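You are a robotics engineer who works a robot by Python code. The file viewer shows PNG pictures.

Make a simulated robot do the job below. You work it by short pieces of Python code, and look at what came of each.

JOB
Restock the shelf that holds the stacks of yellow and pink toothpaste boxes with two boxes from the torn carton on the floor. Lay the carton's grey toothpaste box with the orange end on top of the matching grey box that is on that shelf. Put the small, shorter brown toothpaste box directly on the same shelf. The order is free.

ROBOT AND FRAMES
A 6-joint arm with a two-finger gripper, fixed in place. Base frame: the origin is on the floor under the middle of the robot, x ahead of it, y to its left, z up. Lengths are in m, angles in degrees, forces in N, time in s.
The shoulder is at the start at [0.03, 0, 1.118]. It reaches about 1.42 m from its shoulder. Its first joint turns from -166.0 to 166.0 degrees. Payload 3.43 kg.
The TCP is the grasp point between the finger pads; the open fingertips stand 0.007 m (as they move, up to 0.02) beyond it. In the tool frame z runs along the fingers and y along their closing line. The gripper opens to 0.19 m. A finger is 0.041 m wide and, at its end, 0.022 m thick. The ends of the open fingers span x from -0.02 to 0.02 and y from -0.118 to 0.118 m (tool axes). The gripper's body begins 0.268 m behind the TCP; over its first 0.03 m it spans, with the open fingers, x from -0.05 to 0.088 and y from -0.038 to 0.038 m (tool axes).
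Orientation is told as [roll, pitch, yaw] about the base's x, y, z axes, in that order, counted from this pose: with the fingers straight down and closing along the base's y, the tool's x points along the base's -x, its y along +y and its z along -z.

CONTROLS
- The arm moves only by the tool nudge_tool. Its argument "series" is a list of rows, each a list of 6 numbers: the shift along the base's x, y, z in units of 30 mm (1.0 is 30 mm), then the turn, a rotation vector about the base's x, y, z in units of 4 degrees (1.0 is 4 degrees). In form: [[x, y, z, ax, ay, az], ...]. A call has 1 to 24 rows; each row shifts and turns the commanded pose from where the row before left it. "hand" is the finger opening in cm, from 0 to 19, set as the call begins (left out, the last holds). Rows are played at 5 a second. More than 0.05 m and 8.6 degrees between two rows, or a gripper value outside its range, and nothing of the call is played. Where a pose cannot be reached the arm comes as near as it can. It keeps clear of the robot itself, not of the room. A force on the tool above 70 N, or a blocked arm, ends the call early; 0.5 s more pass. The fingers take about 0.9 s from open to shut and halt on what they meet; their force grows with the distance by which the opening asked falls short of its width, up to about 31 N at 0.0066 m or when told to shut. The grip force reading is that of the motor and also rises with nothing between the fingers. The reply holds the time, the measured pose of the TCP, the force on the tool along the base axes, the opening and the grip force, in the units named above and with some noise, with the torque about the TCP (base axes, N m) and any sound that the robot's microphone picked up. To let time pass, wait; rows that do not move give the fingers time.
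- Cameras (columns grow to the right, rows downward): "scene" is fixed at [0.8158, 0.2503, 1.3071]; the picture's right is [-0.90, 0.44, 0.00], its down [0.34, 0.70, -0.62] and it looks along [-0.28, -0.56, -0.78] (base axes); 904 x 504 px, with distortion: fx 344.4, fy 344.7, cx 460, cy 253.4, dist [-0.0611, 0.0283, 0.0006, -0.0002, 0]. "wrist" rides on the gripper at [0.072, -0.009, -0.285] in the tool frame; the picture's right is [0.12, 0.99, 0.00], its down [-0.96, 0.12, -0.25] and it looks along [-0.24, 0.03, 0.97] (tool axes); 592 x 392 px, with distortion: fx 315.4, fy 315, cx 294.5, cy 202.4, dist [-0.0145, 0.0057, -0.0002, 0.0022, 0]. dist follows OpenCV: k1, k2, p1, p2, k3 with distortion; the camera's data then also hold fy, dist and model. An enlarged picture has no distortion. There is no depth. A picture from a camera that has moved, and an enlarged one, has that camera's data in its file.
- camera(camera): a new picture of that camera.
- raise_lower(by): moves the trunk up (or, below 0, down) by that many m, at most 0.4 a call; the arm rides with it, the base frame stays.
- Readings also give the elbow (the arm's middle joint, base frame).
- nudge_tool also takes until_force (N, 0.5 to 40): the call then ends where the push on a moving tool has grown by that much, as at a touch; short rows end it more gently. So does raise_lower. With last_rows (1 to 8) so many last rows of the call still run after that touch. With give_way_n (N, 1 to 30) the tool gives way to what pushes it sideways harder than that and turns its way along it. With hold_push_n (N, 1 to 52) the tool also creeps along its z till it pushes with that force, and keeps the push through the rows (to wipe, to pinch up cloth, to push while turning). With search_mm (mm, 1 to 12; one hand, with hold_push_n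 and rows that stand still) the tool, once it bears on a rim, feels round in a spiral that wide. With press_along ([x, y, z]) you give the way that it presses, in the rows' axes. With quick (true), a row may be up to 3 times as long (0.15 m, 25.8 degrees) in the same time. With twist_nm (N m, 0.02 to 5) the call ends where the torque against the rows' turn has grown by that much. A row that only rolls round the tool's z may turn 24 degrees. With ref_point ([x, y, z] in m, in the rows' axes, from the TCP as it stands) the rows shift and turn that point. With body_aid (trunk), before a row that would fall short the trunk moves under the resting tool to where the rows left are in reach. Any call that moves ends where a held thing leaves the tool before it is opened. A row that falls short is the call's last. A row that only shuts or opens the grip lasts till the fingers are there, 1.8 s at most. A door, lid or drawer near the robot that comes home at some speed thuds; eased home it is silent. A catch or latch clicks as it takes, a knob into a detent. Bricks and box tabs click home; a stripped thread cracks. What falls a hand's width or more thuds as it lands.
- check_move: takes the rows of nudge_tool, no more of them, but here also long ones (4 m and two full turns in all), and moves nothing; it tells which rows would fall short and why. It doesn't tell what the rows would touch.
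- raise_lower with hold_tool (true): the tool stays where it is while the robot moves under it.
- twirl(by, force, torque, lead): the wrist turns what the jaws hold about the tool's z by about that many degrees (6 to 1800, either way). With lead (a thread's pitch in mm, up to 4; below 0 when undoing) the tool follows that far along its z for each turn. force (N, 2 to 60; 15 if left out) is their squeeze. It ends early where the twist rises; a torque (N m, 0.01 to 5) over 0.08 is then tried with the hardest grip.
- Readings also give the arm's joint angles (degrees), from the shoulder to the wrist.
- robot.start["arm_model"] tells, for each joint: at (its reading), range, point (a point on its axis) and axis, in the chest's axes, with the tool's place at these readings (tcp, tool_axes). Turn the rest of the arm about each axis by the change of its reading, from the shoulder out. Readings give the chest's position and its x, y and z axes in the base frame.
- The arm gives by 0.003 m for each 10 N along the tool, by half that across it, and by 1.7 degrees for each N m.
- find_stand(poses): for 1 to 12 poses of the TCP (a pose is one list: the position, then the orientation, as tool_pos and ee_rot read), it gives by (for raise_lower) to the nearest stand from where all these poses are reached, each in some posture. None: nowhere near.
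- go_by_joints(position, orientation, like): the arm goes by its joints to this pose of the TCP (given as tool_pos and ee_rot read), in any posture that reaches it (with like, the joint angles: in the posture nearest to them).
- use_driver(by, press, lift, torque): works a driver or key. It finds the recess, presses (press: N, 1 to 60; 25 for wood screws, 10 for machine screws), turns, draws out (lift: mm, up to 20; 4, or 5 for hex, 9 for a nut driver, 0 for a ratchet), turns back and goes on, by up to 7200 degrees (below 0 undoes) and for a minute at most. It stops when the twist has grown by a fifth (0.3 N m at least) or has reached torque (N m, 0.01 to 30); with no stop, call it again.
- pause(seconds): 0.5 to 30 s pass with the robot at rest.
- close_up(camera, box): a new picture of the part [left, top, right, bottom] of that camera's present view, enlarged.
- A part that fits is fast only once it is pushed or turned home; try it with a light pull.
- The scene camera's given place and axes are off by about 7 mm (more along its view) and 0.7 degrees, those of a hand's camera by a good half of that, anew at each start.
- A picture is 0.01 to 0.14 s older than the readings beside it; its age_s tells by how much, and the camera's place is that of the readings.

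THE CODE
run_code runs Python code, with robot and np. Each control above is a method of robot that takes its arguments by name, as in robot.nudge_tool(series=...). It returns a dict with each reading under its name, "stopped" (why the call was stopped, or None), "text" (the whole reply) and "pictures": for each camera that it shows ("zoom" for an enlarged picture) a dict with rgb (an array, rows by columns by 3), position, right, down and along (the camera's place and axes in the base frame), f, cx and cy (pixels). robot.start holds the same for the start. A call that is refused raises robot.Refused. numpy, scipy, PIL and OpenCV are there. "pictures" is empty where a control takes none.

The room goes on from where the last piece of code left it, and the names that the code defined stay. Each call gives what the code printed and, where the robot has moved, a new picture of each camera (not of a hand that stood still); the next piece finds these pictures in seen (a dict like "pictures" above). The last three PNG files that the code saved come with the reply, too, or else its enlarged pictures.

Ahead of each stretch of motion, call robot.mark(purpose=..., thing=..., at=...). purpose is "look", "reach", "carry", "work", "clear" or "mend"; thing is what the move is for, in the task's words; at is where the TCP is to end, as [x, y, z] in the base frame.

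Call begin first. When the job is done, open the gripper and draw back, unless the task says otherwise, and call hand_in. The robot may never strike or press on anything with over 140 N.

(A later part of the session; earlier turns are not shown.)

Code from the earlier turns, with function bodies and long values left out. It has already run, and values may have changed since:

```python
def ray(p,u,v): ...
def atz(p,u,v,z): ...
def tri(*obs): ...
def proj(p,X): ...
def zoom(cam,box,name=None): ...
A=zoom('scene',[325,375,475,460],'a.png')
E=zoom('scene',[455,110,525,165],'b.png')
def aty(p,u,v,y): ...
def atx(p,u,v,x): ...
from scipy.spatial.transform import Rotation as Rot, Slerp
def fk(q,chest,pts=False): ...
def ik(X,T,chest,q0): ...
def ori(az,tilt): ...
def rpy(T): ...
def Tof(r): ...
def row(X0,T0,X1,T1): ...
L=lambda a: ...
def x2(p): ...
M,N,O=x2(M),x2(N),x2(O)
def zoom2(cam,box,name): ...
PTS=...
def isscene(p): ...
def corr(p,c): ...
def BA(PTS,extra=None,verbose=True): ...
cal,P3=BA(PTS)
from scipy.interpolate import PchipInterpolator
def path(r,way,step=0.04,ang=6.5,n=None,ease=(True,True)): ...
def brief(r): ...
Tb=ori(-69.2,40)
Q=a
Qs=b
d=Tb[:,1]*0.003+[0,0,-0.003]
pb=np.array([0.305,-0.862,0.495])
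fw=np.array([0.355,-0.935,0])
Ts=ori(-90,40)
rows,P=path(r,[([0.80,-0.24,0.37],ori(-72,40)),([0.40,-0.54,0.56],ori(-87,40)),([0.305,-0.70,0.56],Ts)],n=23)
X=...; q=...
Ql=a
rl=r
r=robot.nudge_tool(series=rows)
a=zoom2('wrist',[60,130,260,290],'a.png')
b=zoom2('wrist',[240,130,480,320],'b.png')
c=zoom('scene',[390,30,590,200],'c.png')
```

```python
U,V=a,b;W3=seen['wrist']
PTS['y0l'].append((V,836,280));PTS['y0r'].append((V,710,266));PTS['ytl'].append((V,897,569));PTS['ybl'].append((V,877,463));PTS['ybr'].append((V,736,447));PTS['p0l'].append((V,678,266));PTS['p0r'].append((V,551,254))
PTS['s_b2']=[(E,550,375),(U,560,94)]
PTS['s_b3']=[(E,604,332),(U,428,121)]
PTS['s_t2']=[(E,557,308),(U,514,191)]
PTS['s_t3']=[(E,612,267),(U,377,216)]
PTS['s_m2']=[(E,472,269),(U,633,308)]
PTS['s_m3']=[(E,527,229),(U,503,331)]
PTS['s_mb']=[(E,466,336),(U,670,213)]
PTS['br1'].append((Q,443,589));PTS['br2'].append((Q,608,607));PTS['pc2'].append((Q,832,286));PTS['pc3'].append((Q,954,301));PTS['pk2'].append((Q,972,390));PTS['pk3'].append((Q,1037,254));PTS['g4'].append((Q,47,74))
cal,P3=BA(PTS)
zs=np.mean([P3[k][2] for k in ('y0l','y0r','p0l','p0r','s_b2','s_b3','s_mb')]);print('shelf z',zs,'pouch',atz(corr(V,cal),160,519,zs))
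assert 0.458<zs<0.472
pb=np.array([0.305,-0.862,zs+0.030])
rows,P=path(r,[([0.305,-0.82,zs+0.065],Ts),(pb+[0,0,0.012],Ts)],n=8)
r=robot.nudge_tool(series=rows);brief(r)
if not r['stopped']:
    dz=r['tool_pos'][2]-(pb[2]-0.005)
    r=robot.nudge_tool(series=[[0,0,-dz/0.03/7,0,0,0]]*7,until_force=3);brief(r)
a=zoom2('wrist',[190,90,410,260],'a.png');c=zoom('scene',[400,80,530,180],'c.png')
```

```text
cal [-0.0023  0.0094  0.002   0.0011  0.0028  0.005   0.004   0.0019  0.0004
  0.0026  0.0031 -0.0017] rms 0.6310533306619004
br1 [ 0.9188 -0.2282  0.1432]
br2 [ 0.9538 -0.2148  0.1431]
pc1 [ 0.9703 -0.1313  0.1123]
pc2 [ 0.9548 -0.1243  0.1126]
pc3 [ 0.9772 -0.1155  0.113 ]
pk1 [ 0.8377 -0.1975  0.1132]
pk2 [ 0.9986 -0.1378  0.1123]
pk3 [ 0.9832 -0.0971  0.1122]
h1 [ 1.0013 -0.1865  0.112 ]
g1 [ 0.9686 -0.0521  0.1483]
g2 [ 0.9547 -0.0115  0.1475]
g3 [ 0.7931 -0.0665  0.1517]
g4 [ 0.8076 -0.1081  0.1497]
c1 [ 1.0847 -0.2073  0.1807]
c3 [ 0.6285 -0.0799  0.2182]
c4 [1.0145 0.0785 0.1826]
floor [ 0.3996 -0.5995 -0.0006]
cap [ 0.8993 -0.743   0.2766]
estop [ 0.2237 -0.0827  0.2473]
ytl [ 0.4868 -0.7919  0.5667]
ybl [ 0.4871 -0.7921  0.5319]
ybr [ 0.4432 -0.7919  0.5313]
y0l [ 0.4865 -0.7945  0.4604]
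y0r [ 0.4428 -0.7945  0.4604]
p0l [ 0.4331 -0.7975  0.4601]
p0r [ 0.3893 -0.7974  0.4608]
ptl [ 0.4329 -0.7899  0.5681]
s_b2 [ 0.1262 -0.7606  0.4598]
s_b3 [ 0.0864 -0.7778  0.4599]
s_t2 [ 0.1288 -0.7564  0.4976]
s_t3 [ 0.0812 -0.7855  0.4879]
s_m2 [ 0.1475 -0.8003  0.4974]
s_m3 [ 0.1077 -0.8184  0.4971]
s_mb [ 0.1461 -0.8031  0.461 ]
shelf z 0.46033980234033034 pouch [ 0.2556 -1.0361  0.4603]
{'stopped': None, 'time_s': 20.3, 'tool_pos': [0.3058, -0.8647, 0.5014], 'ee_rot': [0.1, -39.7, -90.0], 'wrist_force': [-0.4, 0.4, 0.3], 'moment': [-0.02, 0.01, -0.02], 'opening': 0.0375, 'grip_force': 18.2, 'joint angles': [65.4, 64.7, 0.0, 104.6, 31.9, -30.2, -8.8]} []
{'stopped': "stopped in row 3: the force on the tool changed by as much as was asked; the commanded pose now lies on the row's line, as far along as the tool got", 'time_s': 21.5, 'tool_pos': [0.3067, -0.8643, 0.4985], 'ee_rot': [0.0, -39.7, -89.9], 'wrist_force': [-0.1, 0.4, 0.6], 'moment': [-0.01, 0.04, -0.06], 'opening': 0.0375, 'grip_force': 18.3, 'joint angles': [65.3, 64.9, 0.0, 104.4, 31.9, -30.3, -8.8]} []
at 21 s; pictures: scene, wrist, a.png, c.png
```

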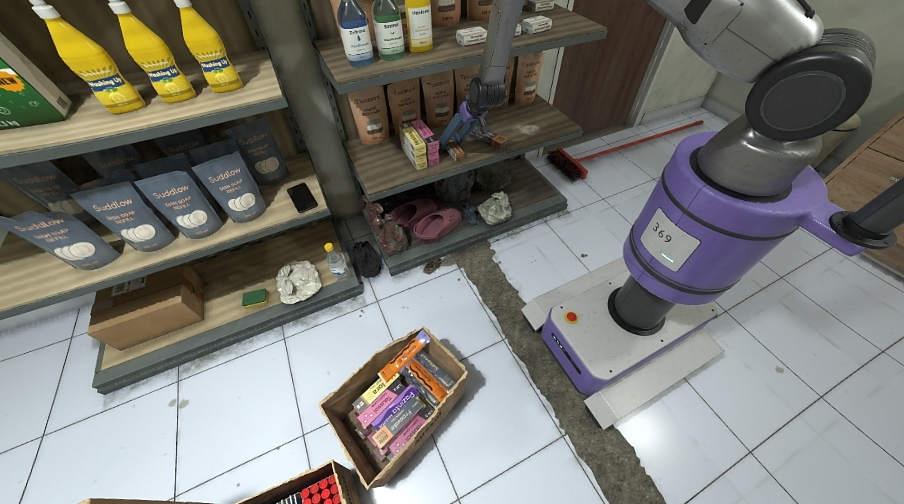

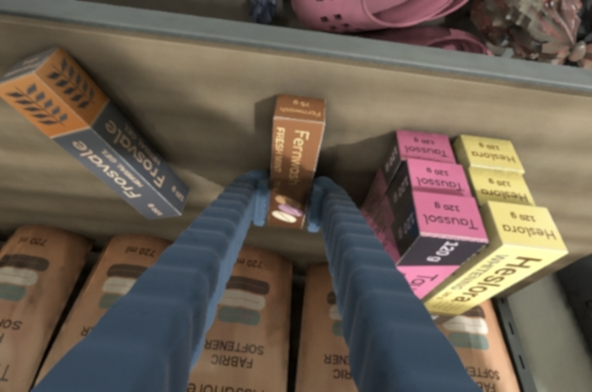

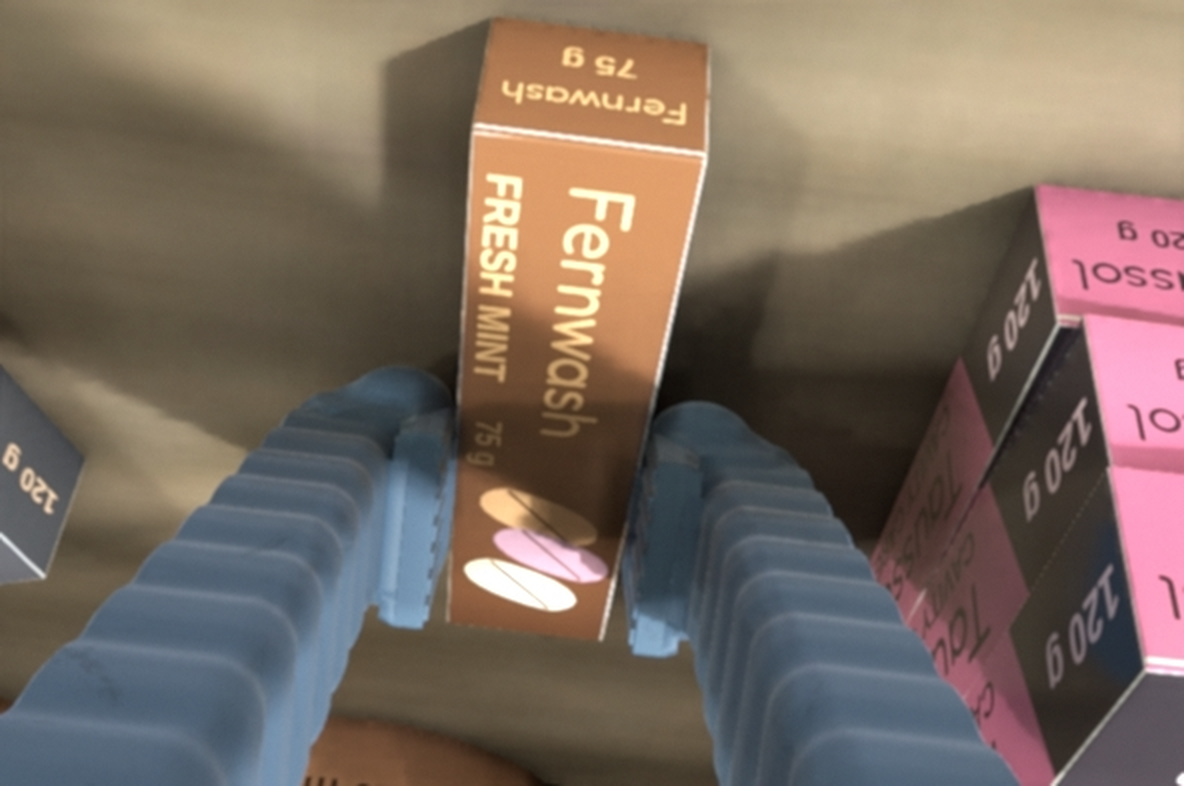

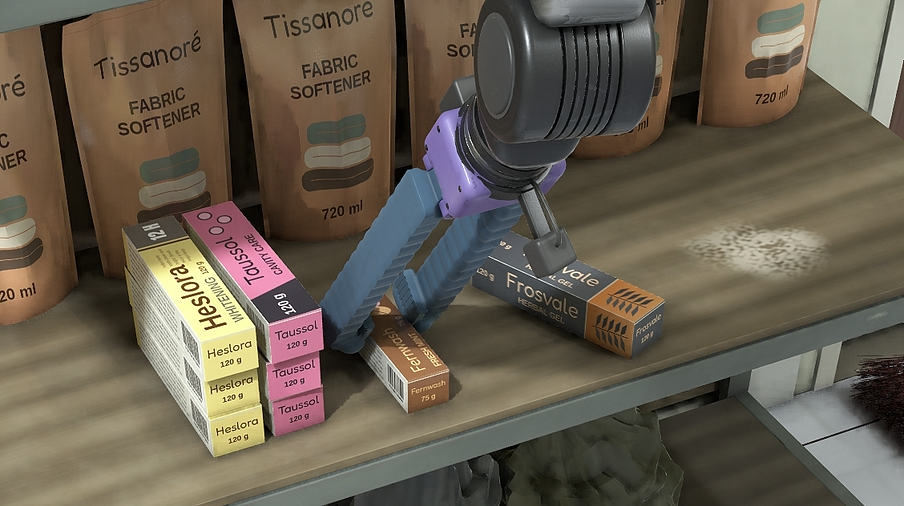

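```python
Pw,Ps=a,c;W4=seen['wrist']
for n,s,w in [('near bot L',(407,414),(708,44)),('near bot R',(448,401),(494,17)),('near top L',(408,382),(706,152)),('near top R',(450,368),(474,126))]:
    print(n,*tri((corr(Ps,cal),*s),(corr(Pw,cal),*w)))
for z in (0.4915,):
    p=[atz(corr(Pw,cal),*q,z) for q in [(474,126),(706,152),(601,640),(447,621)]];print(p,np.linalg.norm(p[0]-p[3]),np.linalg.norm(p[0]-p[1]),np.linalg.norm(p[2]-p[3]))
z=rl['tool_pos'][2]+0.005
p=[atz(corr(Ql,cal),*q,z) for q in [(454,112),(701,139),(590,607),(428,589)]];print(np.array(p)-rl['tool_pos'],np.linalg.norm(p[0]-p[3]),np.linalg.norm(p[0]-p[1]),np.linalg.norm(p[2]-p[3]))
G1=zoom2('wrist',[0,35,260,230],'a.png');c=zoom('scene',[430,125,490,170],'c.png')
```

```text
near bot L [ 0.3242 -0.7791  0.4578] [0.00033599588156127614, 0.0003359958815610513]
near bot R [ 0.2873 -0.7784  0.4588] [0.0003445910943965776, 0.00034459109439661677]
near top L [ 0.3241 -0.7766  0.4896] [0.0005445632940508302, 0.0005445632940508147]
near top R [ 0.2877 -0.7747  0.4925] [0.000487826879096628, 0.00048782687909673525]
[array([ 0.2873, -0.775 ,  0.4915]), array([ 0.3236, -0.7744,  0.4915]), array([ 0.3237, -0.9213,  0.4915]), array([ 0.287 , -0.9207,  0.4915])] 0.14568479472372936 0.036245930504460094 0.03673238615120204
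[[-0.043   0.0658  0.005 ]
 [-0.0088  0.0796  0.005 ]
 [ 0.043  -0.0586  0.005 ]
 [ 0.0087 -0.0719  0.005 ]] 0.1470645519529175 0.03686886328017139 0.03681557333528163
at 21 s; pictures: a.png, c.png
```

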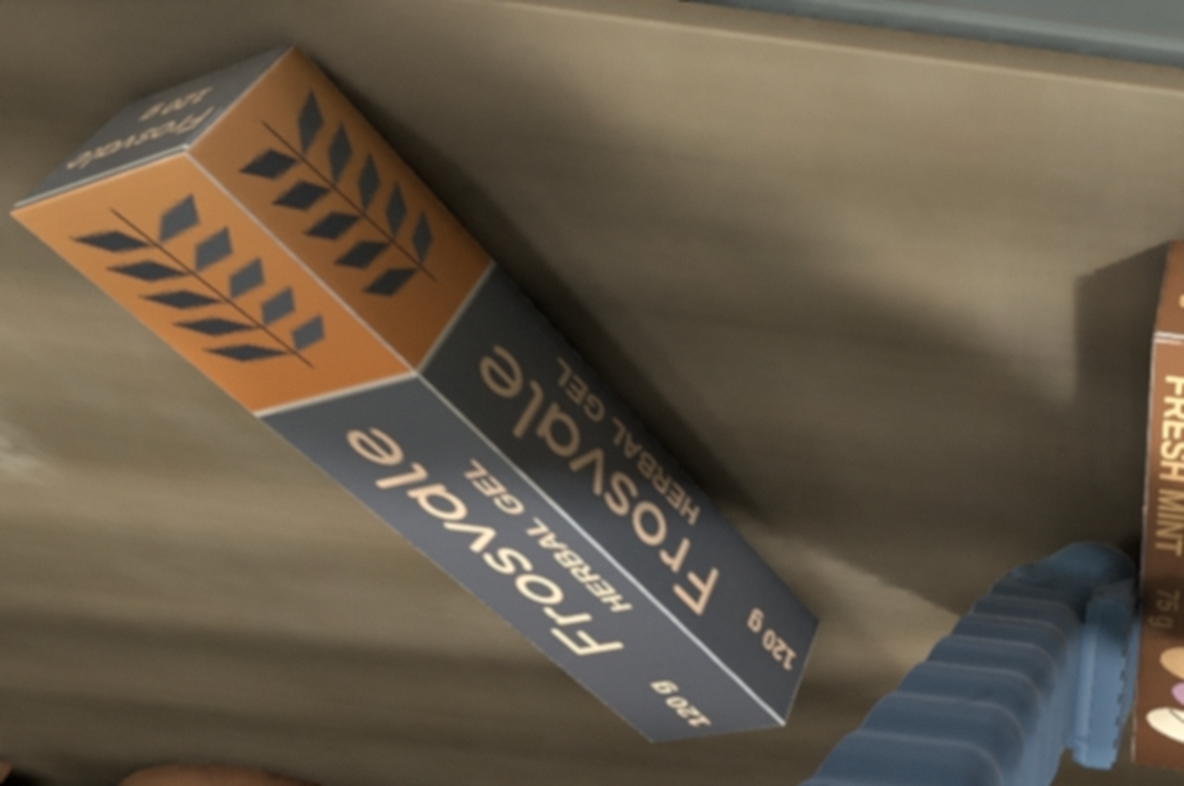

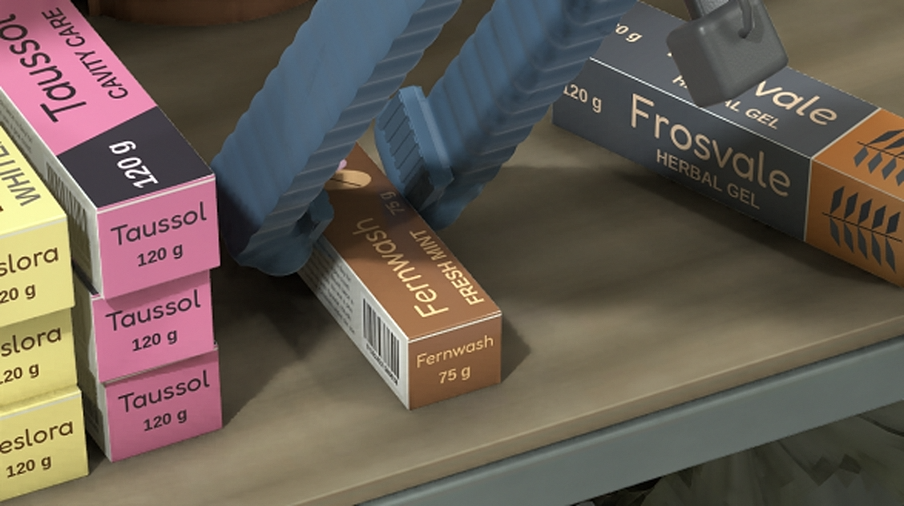

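```python
X=np.array(r['tool_pos']);out=np.array([0.315,-0.70,0.58])
robot.mark(purpose='clear',thing='small brown toothpaste box',at=L(out))
rows,P=path(r,[(X+[0,-0.035,0.045],Ts),(out,ori(-86,40))],n=7)
r=robot.nudge_tool(series=[[0]*6]*3+rows,hand=6.5);brief(r)
G2=zoom2('wrist',[60,110,270,270],'a.png');c=zoom('scene',[400,80,530,180],'c.png')
Tg=ori(19.2,40);gg=np.array([0.879,-0.061,0.142]);preg=gg-0.06*Tg[:,2]+[0,0,0.05]
rows,P=path(r,[([0.60,-0.48,0.49],ori(-38,40)),([0.80,-0.16,0.335],ori(10,40)),(preg,Tg)],n=23)
print(max(np.linalg.norm(np.array(rows)[:,:3],axis=1))*.03,max(np.linalg.norm(np.array(rows)[:,3:],axis=1))*4,robot.check_move(series=rows)['text'])
q=r['joint angles']
for X,T in P[::2]:
    q,e=ik(X,T,np.array(r['chest position']),q);print(X,q)
```

```text
Traceback (most recent call last):
  File "code19", line 5, in <module>
    r=robot.nudge_tool(series=[[0]*6]*3+rows,hand=6.5);brief(r)
Refused: row 8 steps farther than a row can; nothing moved
at 21 s; pictures: scene, wrist
```

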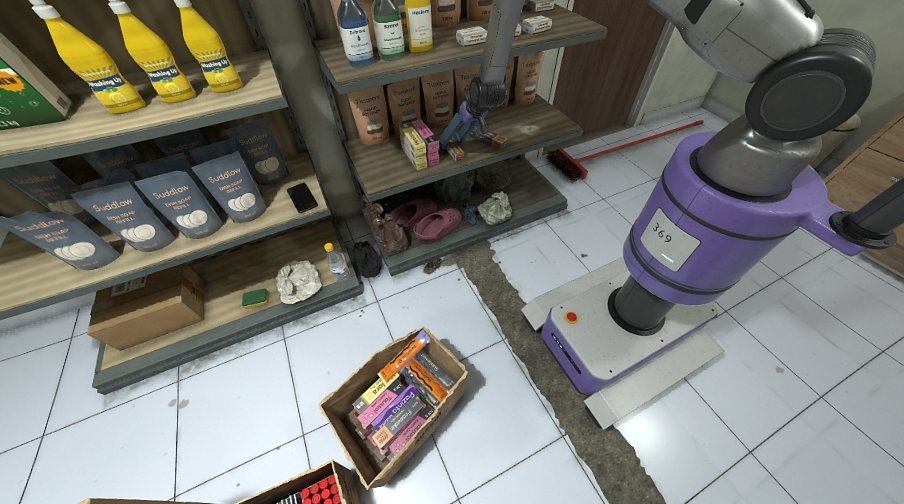

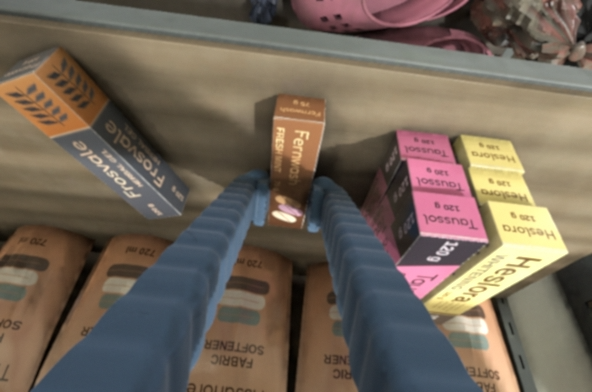

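```python
def path(r,way,step=0.04,ang=6.5,n=None,ease=(True,True)):
    Xs=[np.array(r['tool_pos'],float)]+[np.array(w[0],float) for w in way]
    Ts=[Tof(r)]+[w[1] for w in way]
    d=[max(np.linalg.norm(Xs[i+1]-Xs[i])/step,np.degrees(Rot.from_matrix(Ts[i+1]@Ts[i].T).magnitude())/ang,1e-3) for i in range(len(way))]
    s=np.r_[0,np.cumsum(d)]
    fX=PchipInterpolator(s,np.array(Xs));fT=Slerp(s,Rot.from_matrix(np.array(Ts)))
    ss=np.linspace(0,s[-1],400);RR=fT(ss)
    l=np.r_[0,np.cumsum(np.maximum(np.linalg.norm(np.diff(fX(ss),axis=0),axis=1)/step,np.degrees((RR[1:]*RR[:-1].inv()).magnitude())/ang)+1e-9)]
    if n is None:n=int(np.ceil(l[-1]+sum(ease)))
    w=np.ones(n)
    for i,k in enumerate((0.33,0.67)):
        if i<n:
            if ease[0]:w[i]=min(w[i],k)
            if ease[1]:w[-1-i]=min(w[-1-i],k)
    u=np.clip(np.interp(np.r_[0,np.cumsum(w)]/w.sum()*l[-1],l,ss),0,s[-1])
    P=[(fX(a),fT(a).as_matrix()) for a in u]
    return [row(*P[i],*P[i+1]) for i in range(n)],P
X=np.array(r['tool_pos'])
rows,P=path(r,[(X+[0,-0.035,0.045],Ts),(out,ori(-86,40))],n=7)
r=robot.nudge_tool(series=[[0]*6]*3+rows,hand=6.5);brief(r)
G2=zoom2('wrist',[60,110,270,270],'a.png');c=zoom('scene',[400,80,530,180],'c.png')
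Tg=ori(19.2,40);gg=np.array([0.879,-0.061,0.142]);preg=gg-0.06*Tg[:,2]+[0,0,0.05]
rows,P=path(r,[([0.60,-0.48,0.49],ori(-38,40)),([0.80,-0.16,0.335],ori(10,40)),(preg,Tg)],n=23)
print(max(np.linalg.norm(np.array(rows)[:,:3],axis=1))*.03,max(np.linalg.norm(np.array(rows)[:,3:],axis=1))*4,robot.check_move(series=rows)['text'])
q=r['joint angles']
for X,T in P[::2]:
    q,e=ik(X,T,np.array(r['chest position']),q);print(X,q)
```

```text
Traceback (most recent call last):
  File "code20", line 21, in <module>
    r=robot.nudge_tool(series=[[0]*6]*3+rows,hand=6.5);brief(r)
Refused: row 7 steps farther than a row can; nothing moved
at 21 s; pictures: scene, wrist
```

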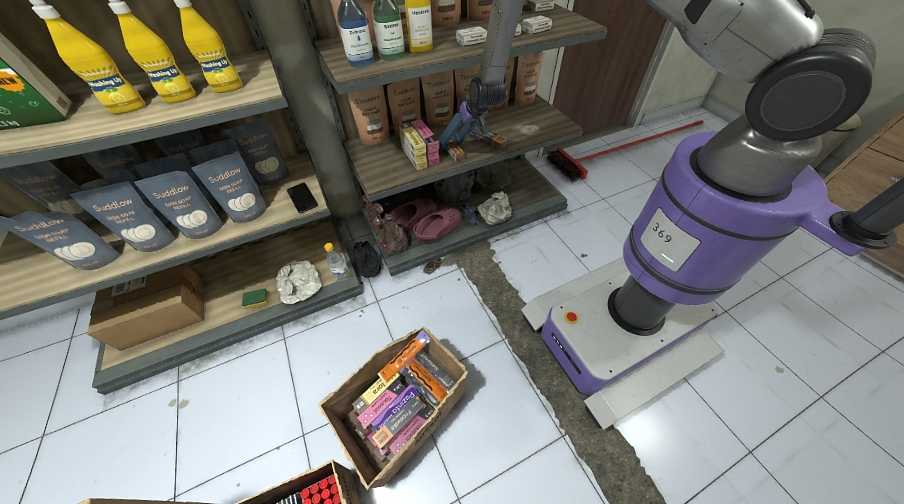

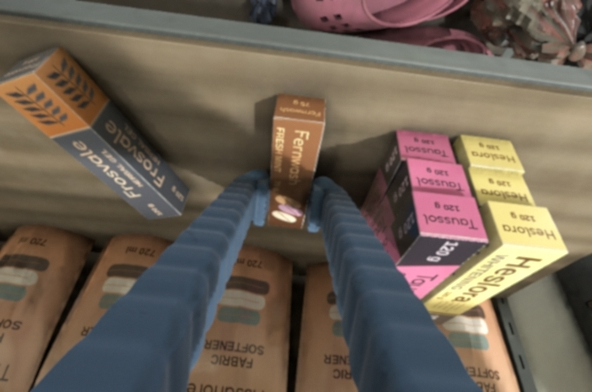

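```python
print(np.array(rows),r['tool_pos'],r['ee_rot'],out,rpy(Ts))
print(np.linalg.norm(np.array(rows)[:,:3],axis=1)*.03)
try: print(robot.check_move(series=[[0]*6]*3+rows)['text'])
except Exception as e: print(e)
```

```text
[[ 0.     -0.4134  0.4224 -0.0176 -0.     -0.0059]
 [ 0.     -0.7194  0.956  -0.0465 -0.     -0.0155]
 [ 0.0699  1.2605  0.9798 -0.0109 -0.0002  0.4725]
 [ 0.0775  1.7716  0.2431  0.     -0.      0.2315]
 [ 0.068   1.7874  0.092   0.     -0.      0.1624]
 [ 0.0417  1.1992  0.021  -0.     -0.      0.0897]
 [ 0.0196  0.5908  0.0023 -0.      0.      0.0403]] [0.3067, -0.8643, 0.4985] [0.0, -39.7, -89.9] [ 0.315 -0.7    0.58 ] [ -0. -40. -90.]
[0.0177 0.0359 0.0479 0.0537 0.0537 0.036  0.0177]
every row is in reach
at 21 s; pictures: scene, wrist
```

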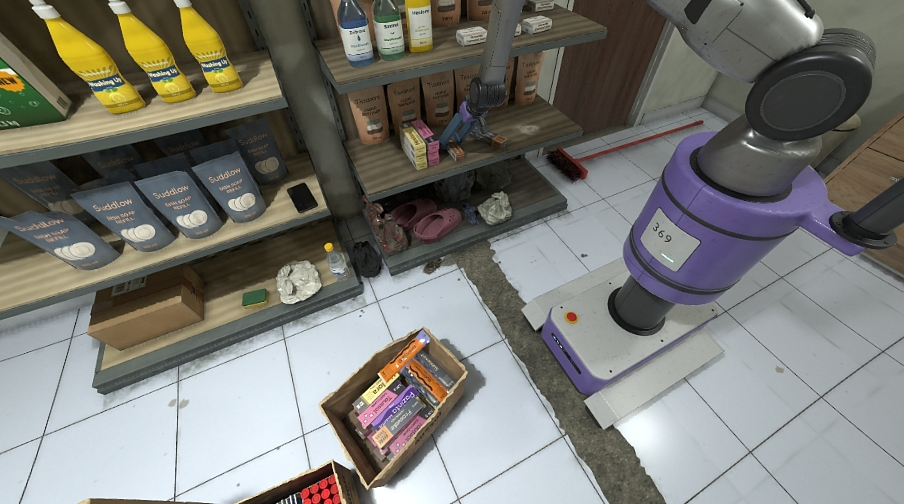

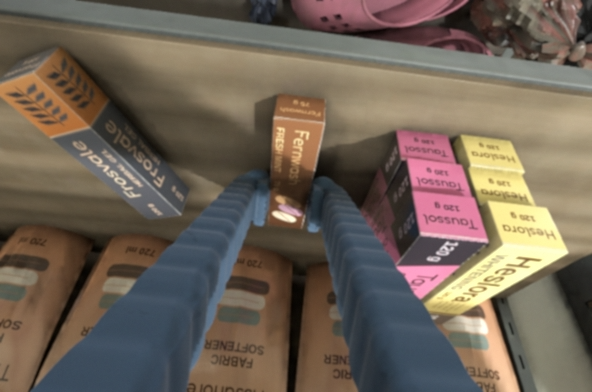

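```python
X=np.array(r['tool_pos'])
rows,P=path(r,[(X-0.058*Ts[:,2],Ts),(out,ori(-86,40))],n=7)
assert all(x[1]>0 and x[2]>=0 for x in rows)
r=robot.nudge_tool(series=[[0]*6]*3+rows,hand=6.5);brief(r)
G2=zoom2('wrist',[60,110,270,270],'a.png');c=zoom('scene',[400,80,530,180],'c.png')
Tg=ori(19.2,40);gg=np.array([0.879,-0.061,0.142]);preg=gg-0.06*Tg[:,2]+[0,0,0.05]
rows,P=path(r,[([0.60,-0.48,0.49],ori(-38,40)),([0.80,-0.16,0.335],ori(10,40)),(preg,Tg)],n=23)
print(max(np.linalg.norm(np.array(rows)[:,:3],axis=1))*.03,max(np.linalg.norm(np.array(rows)[:,3:],axis=1))*4,robot.check_move(series=rows)['text'])
q=r['joint angles']
for X,T in P[::2]+P[-1:]:
    q,e=ik(X,T,np.array(r['chest position']),q);print(X,q)
```

```text
{'stopped': None, 'time_s': 24.3, 'tool_pos': [0.3143, -0.6989, 0.5823], 'ee_rot': [0.2, -40.2, -86.2], 'wrist_force': [0.4, -0.3, 0.3], 'moment': [0.0, 0.01, -0.03], 'opening': 0.0644, 'grip_force': 0.0, 'joint angles': [58.5, 54.0, 0.0, 129.6, 25.6, -43.4, 2.7]} []
0.04384183996959046 5.873960748990719 every row is in reach
[ 0.3143 -0.6989  0.5823] [ 58.353   54.034    0.     129.4419  25.8524 -43.2901   2.5113]
[ 0.3517 -0.6776  0.5741] [ 56.0425  54.9356   0.     130.304   22.2415 -44.9768   3.1982]
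[ 0.424  -0.6316  0.5557] [ 51.6278  57.0814   0.     131.2396  15.5049 -48.0913   3.5028]
[ 0.4924 -0.581   0.5343] [ 47.5359  59.588    0.     131.1618   9.0677 -50.6551   2.6272]
[ 0.5558 -0.5256  0.5102] [ 43.7956  62.3617   0.     130.1206   2.5903 -52.4714   0.8457]
[ 0.6131 -0.4649  0.4834] [ 40.2273  65.3383   0.     128.2145  -3.8163 -53.469   -1.427 ]
[ 0.6631 -0.3983  0.456 ] [ 36.0022  68.3062   0.     125.8744  -8.651  -53.9294  -3.3127]
[ 0.7074 -0.3284  0.4271] [ 31.599   71.3039   0.     122.7537 -13.117  -53.5489  -4.9352]
[ 0.7477 -0.2577  0.3944] [ 27.3167  74.5466   0.     118.3502 -17.9465 -52.0743  -6.1458]
[ 0.7848 -0.1887  0.3551] [ 23.4921  78.347    0.     112.0705 -24.0677 -49.2913  -6.5776]
[ 0.8176 -0.1262  0.3035] [ 19.555   83.4196   0.     103.9516 -28.9426 -46.2778  -5.5209]
[ 0.8388 -0.0821  0.2491] [ 16.5511  88.8715   0.      95.9046 -31.8942 -43.9444  -3.8946]
[ 0.8426 -0.0737  0.238 ] [ 16.0102  90.0058   0.      94.1607 -32.6123 -43.4124  -3.4611]
at 24 s; pictures: scene, wrist, a.png, c.png
```

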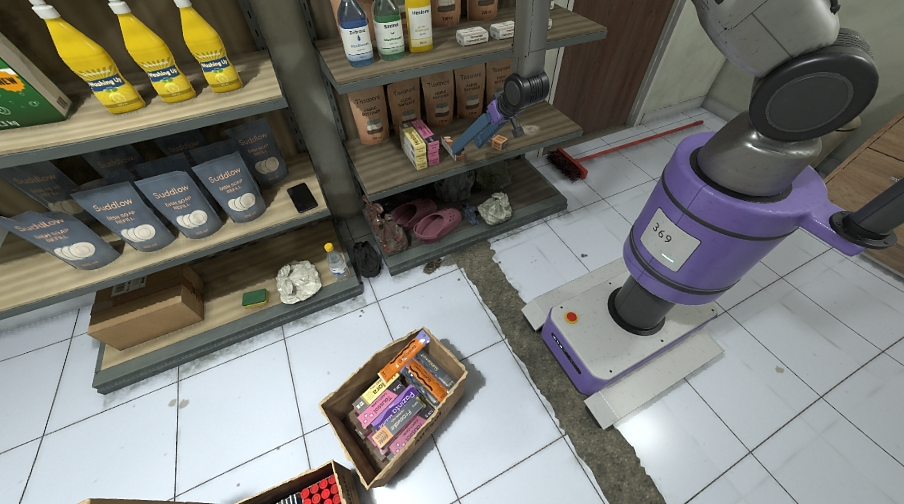

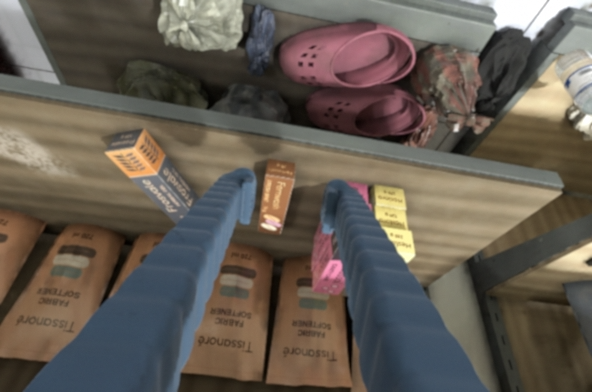

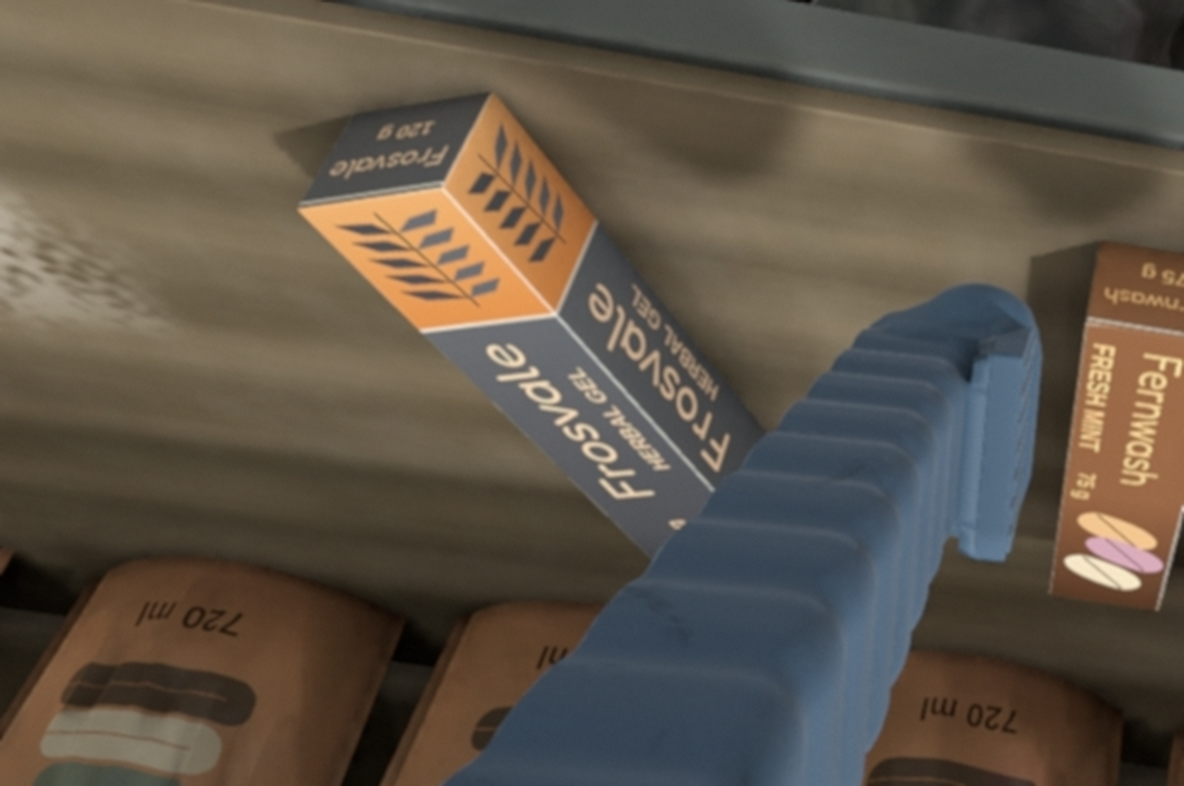

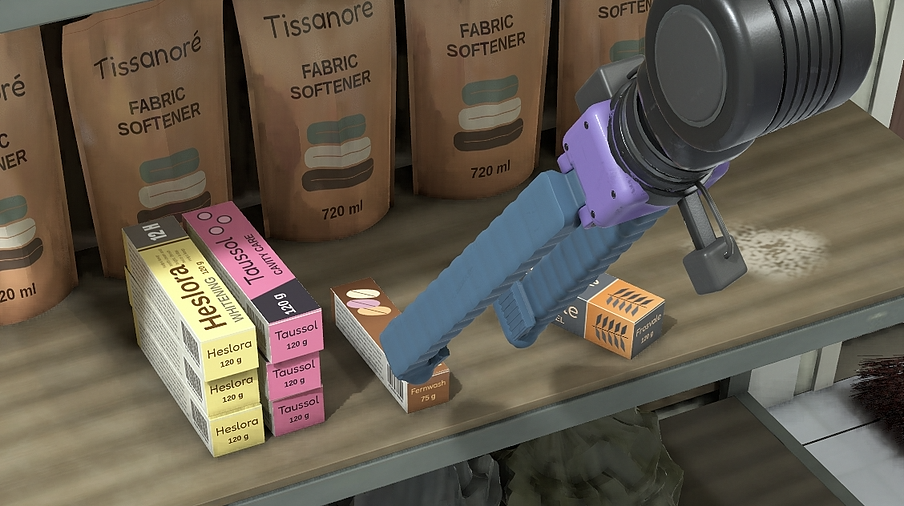

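```python
robot.mark(purpose='reach',thing="grey toothpaste box with the orange end",at=L(gg))
r=robot.nudge_tool(series=rows,hand=7.5);brief(r)
Y1=zoom2('wrist',[180,50,420,230],'a.png');Y1s=zoom('scene',[335,375,465,460],'b.png');SH2=zoom('scene',[430,110,530,170],'c.png')
```

```text
{'stopped': None, 'time_s': 29.4, 'tool_pos': [0.8426, -0.0743, 0.235], 'ee_rot': [-0.4, -39.8, 19.3], 'wrist_force': [-1.2, 0.8, -0.2], 'moment': [-0.01, 0.03, -0.03], 'opening': 0.0743, 'grip_force': 0.0, 'joint angles': [15.9, 90.1, 0.0, 94.2, -31.9, -43.3, -4.0]} []
at 29 s; pictures: scene, wrist, a.png, b.png, c.png
```

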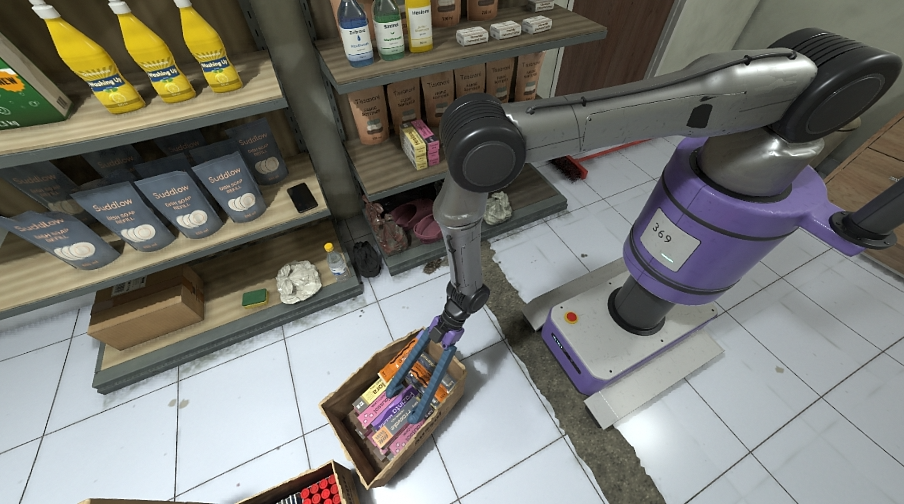

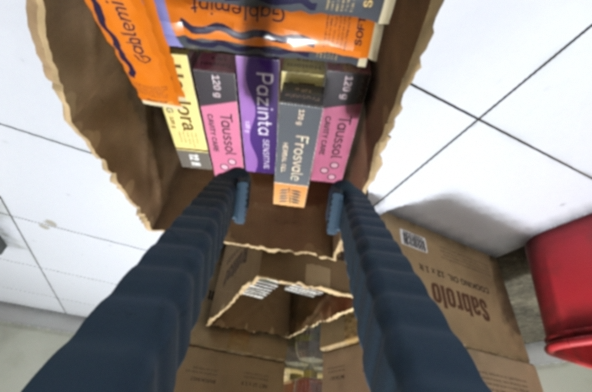

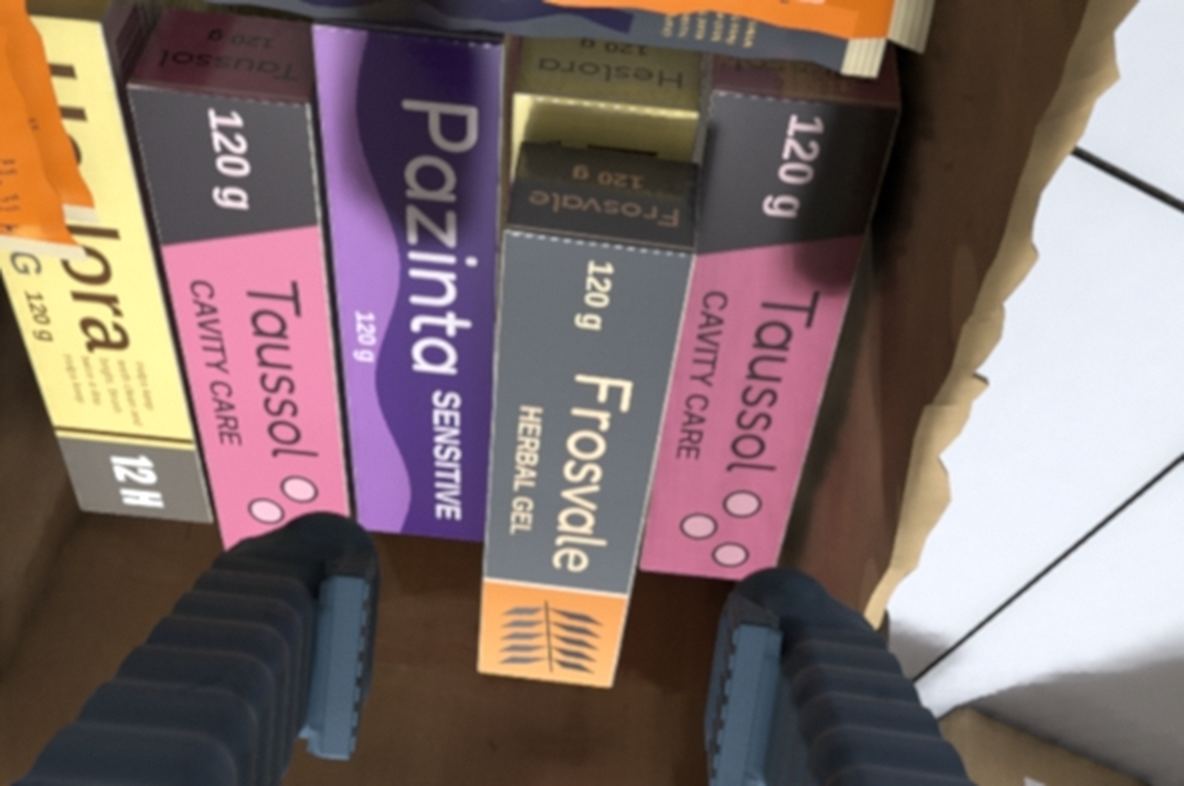

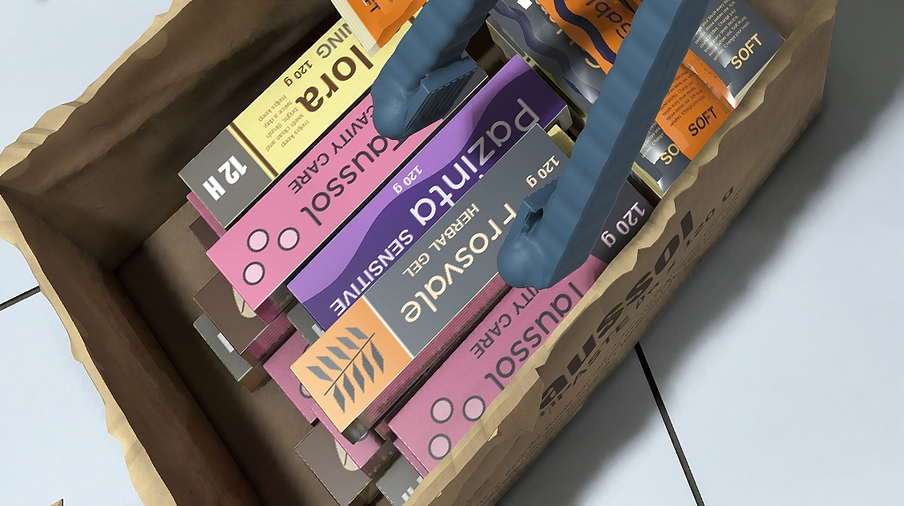

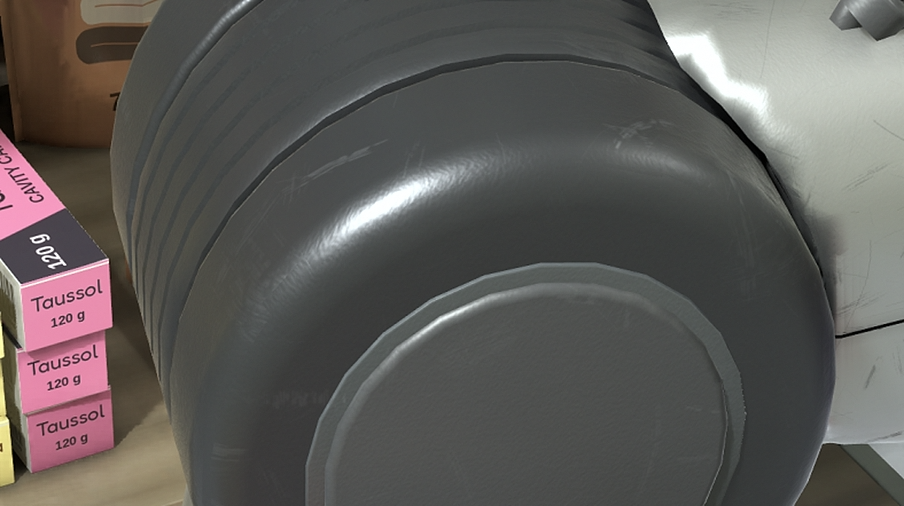

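```python
PTS['g1'].append((Y1,478,672));PTS['g2'].append((Y1,612,687));PTS['g3'].append((Y1,695,253));PTS['g4'].append((Y1,505,230))
PTS['pc1'].append((Y1,265,511));PTS['pc2'].append((Y1,299,489));PTS['pk1'].append((Y1,130,85));PTS['h1'].append((Y1,81,510))
PTS['q1']=[(A,443,408),(Y1,698,526)];PTS['q2']=[(A,475,409),(Y1,742,504)];PTS['q3']=[(A,440,445),(Y1,730,554)]
PTS['pz']=[(A,518,54),(Y1,314,26),(M,181,360)]
PTS['s_b2']+=[(G1,292,46),(G2,491,93)];PTS['s_t2']+=[(G1,187,149),(G2,443,186)];PTS['s_t3']+=[(G1,11,212),(G2,298,209)]
PTS['s_m2']+=[(G1,418,373),(G2,557,314)];PTS['s_m3']+=[(G1,257,416),(G2,422,332)];PTS['s_mb']+=[(G1,494,264),(G2,597,221)]
PTS['s_t1']=[(E,262,173),(G1,785,724)];PTS['s_t4']=[(E,320,136),(G1,653,742)];PTS['s_b1']=[(E,261,240),(G1,818,624)]
def extra(d):
    zz=[d[k][2] for k in ('y0l','y0r','p0l','p0r','s_b2','s_b3','s_mb','s_b1')];zt=[d[k][2] for k in ('s_t1','s_t2','s_t3','s_t4','s_m2','s_m3')]
    return list((zz-np.mean(zz))/0.0007)+list((zt-np.mean(zt))/0.0005)
cal,P3=BA(PTS,extra)
g=np.array([P3[k] for k in ('g1','g2','g3','g4')]);ax=g[0]+g[1]-g[2]-g[3];print('grey',g.mean(0),np.degrees(np.arctan2(ax[1],ax[0])),np.linalg.norm(ax)/2)
s=np.array([P3[k] for k in ('s_t1','s_t4','s_t2','s_t3')]);ax=s[0]+s[1]-s[2]-s[3];print('shelf grey',s.mean(0),np.degrees(np.arctan2(ax[1],ax[0])),np.linalg.norm(ax)/2)
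g2=np.array([atz(corr(Y1,cal),*q,g[:,2].mean()) for q in [(478,672),(612,687),(695,253),(505,230)]]);ax=g2[0]+g2[1]-g2[2]-g2[3];print('this view',g2.mean(0),np.degrees(np.arctan2(ax[1],ax[0])))
print('tcp px',proj(corr(Y1,cal),r['tool_pos']))
```

```text
cal [-0.0021  0.0121  0.003   0.0028  0.0023  0.0053  0.0044  0.0014  0.0007
  0.0018  0.0023 -0.0027] rms 0.6208017613476879
br1 [ 0.9189 -0.2284  0.1428]
br2 [ 0.9539 -0.2149  0.1427]
pc1 [ 0.9702 -0.1314  0.1121]
pc2 [ 0.9547 -0.1244  0.1122]
pc3 [ 0.9772 -0.1157  0.1125]
pk1 [ 0.8377 -0.1978  0.1127]
pk2 [ 0.9986 -0.1379  0.1119]
pk3 [ 0.9832 -0.0972  0.1117]
h1 [ 1.0012 -0.1864  0.1119]
g1 [ 0.9686 -0.0522  0.1483]
g2 [ 0.9542 -0.0111  0.1481]
g3 [ 0.7931 -0.0684  0.148 ]
g4 [ 0.8076 -0.109   0.1482]
c1 [ 1.0845 -0.2073  0.1807]
c3 [ 0.6286 -0.0801  0.2173]
c4 [1.0142 0.0784 0.1821]
floor [ 0.4    -0.6    -0.0006]
cap [ 0.8996 -0.743   0.2766]
estop [ 0.2235 -0.0831  0.246 ]
ytl [ 0.487  -0.7923  0.566 ]
ybl [ 0.4873 -0.7925  0.5311]
ybr [ 0.4433 -0.7923  0.5306]
y0l [ 0.4867 -0.7951  0.4595]
y0r [ 0.443  -0.7951  0.4595]
p0l [ 0.4332 -0.7979  0.4594]
p0r [ 0.3894 -0.7983  0.4596]
ptl [ 0.4329 -0.7906  0.5671]
s_b2 [ 0.1264 -0.7604  0.4596]
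s_b3 [ 0.0864 -0.7781  0.4595]
s_t2 [ 0.1271 -0.7598  0.4941]
s_t3 [ 0.0872 -0.7772  0.4941]
s_m2 [ 0.1459 -0.8039  0.4942]
s_m3 [ 0.1061 -0.8216  0.4942]
s_mb [ 0.1458 -0.8041  0.4596]
q1 [ 0.9065 -0.0061  0.1128]
q2 [0.8917 0.0015 0.1118]
q3 [0.9138 0.0096 0.1122]
pz [ 0.8032 -0.162   0.1126]
s_t1 [ 0.1942 -0.9175  0.4942]
s_t4 [ 0.1544 -0.9343  0.4942]
s_b1 [ 0.1937 -0.9175  0.4594]
grey [ 0.8809 -0.0602  0.1481] 19.500576738108155 0.17082735073378705
shelf grey [ 0.1407 -0.8472  0.4942] -66.91781297071628 0.17108310450739306
this view [ 0.8809 -0.0602  0.1481] 19.50028332110602
tcp px [547.7318 667.8535]
at 29 s; pictures: none, as the robot has not moved
```

```python
Tg=ori(19.5,40);gg=np.array([0.8815,-0.060,0.1405])
rows,P=path(r,[(gg-0.025*Tg[:,2]+[0,0,0.02],Tg),(gg,Tg)],n=8)
r=robot.nudge_tool(series=rows,hand=6.2);brief(r)
Y2=zoom2('wrist',[170,80,430,270],'a.png');Y2s=zoom('scene',[335,375,465,460],'b.png')
```

```text
{'stopped': None, 'time_s': 31.3, 'tool_pos': [0.8811, -0.0597, 0.1414], 'ee_rot': [0.3, -40.2, 19.5], 'wrist_force': [-0.6, 0.4, 0.1], 'moment': [-0.01, -0.01, 0.01], 'opening': 0.0614, 'grip_force': 0.1, 'joint angles': [14.1, 100.0, 0.0, 77.2, -35.9, -37.7, 2.7]} []
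at 31 s; pictures: scene, wrist, a.png, b.png
```

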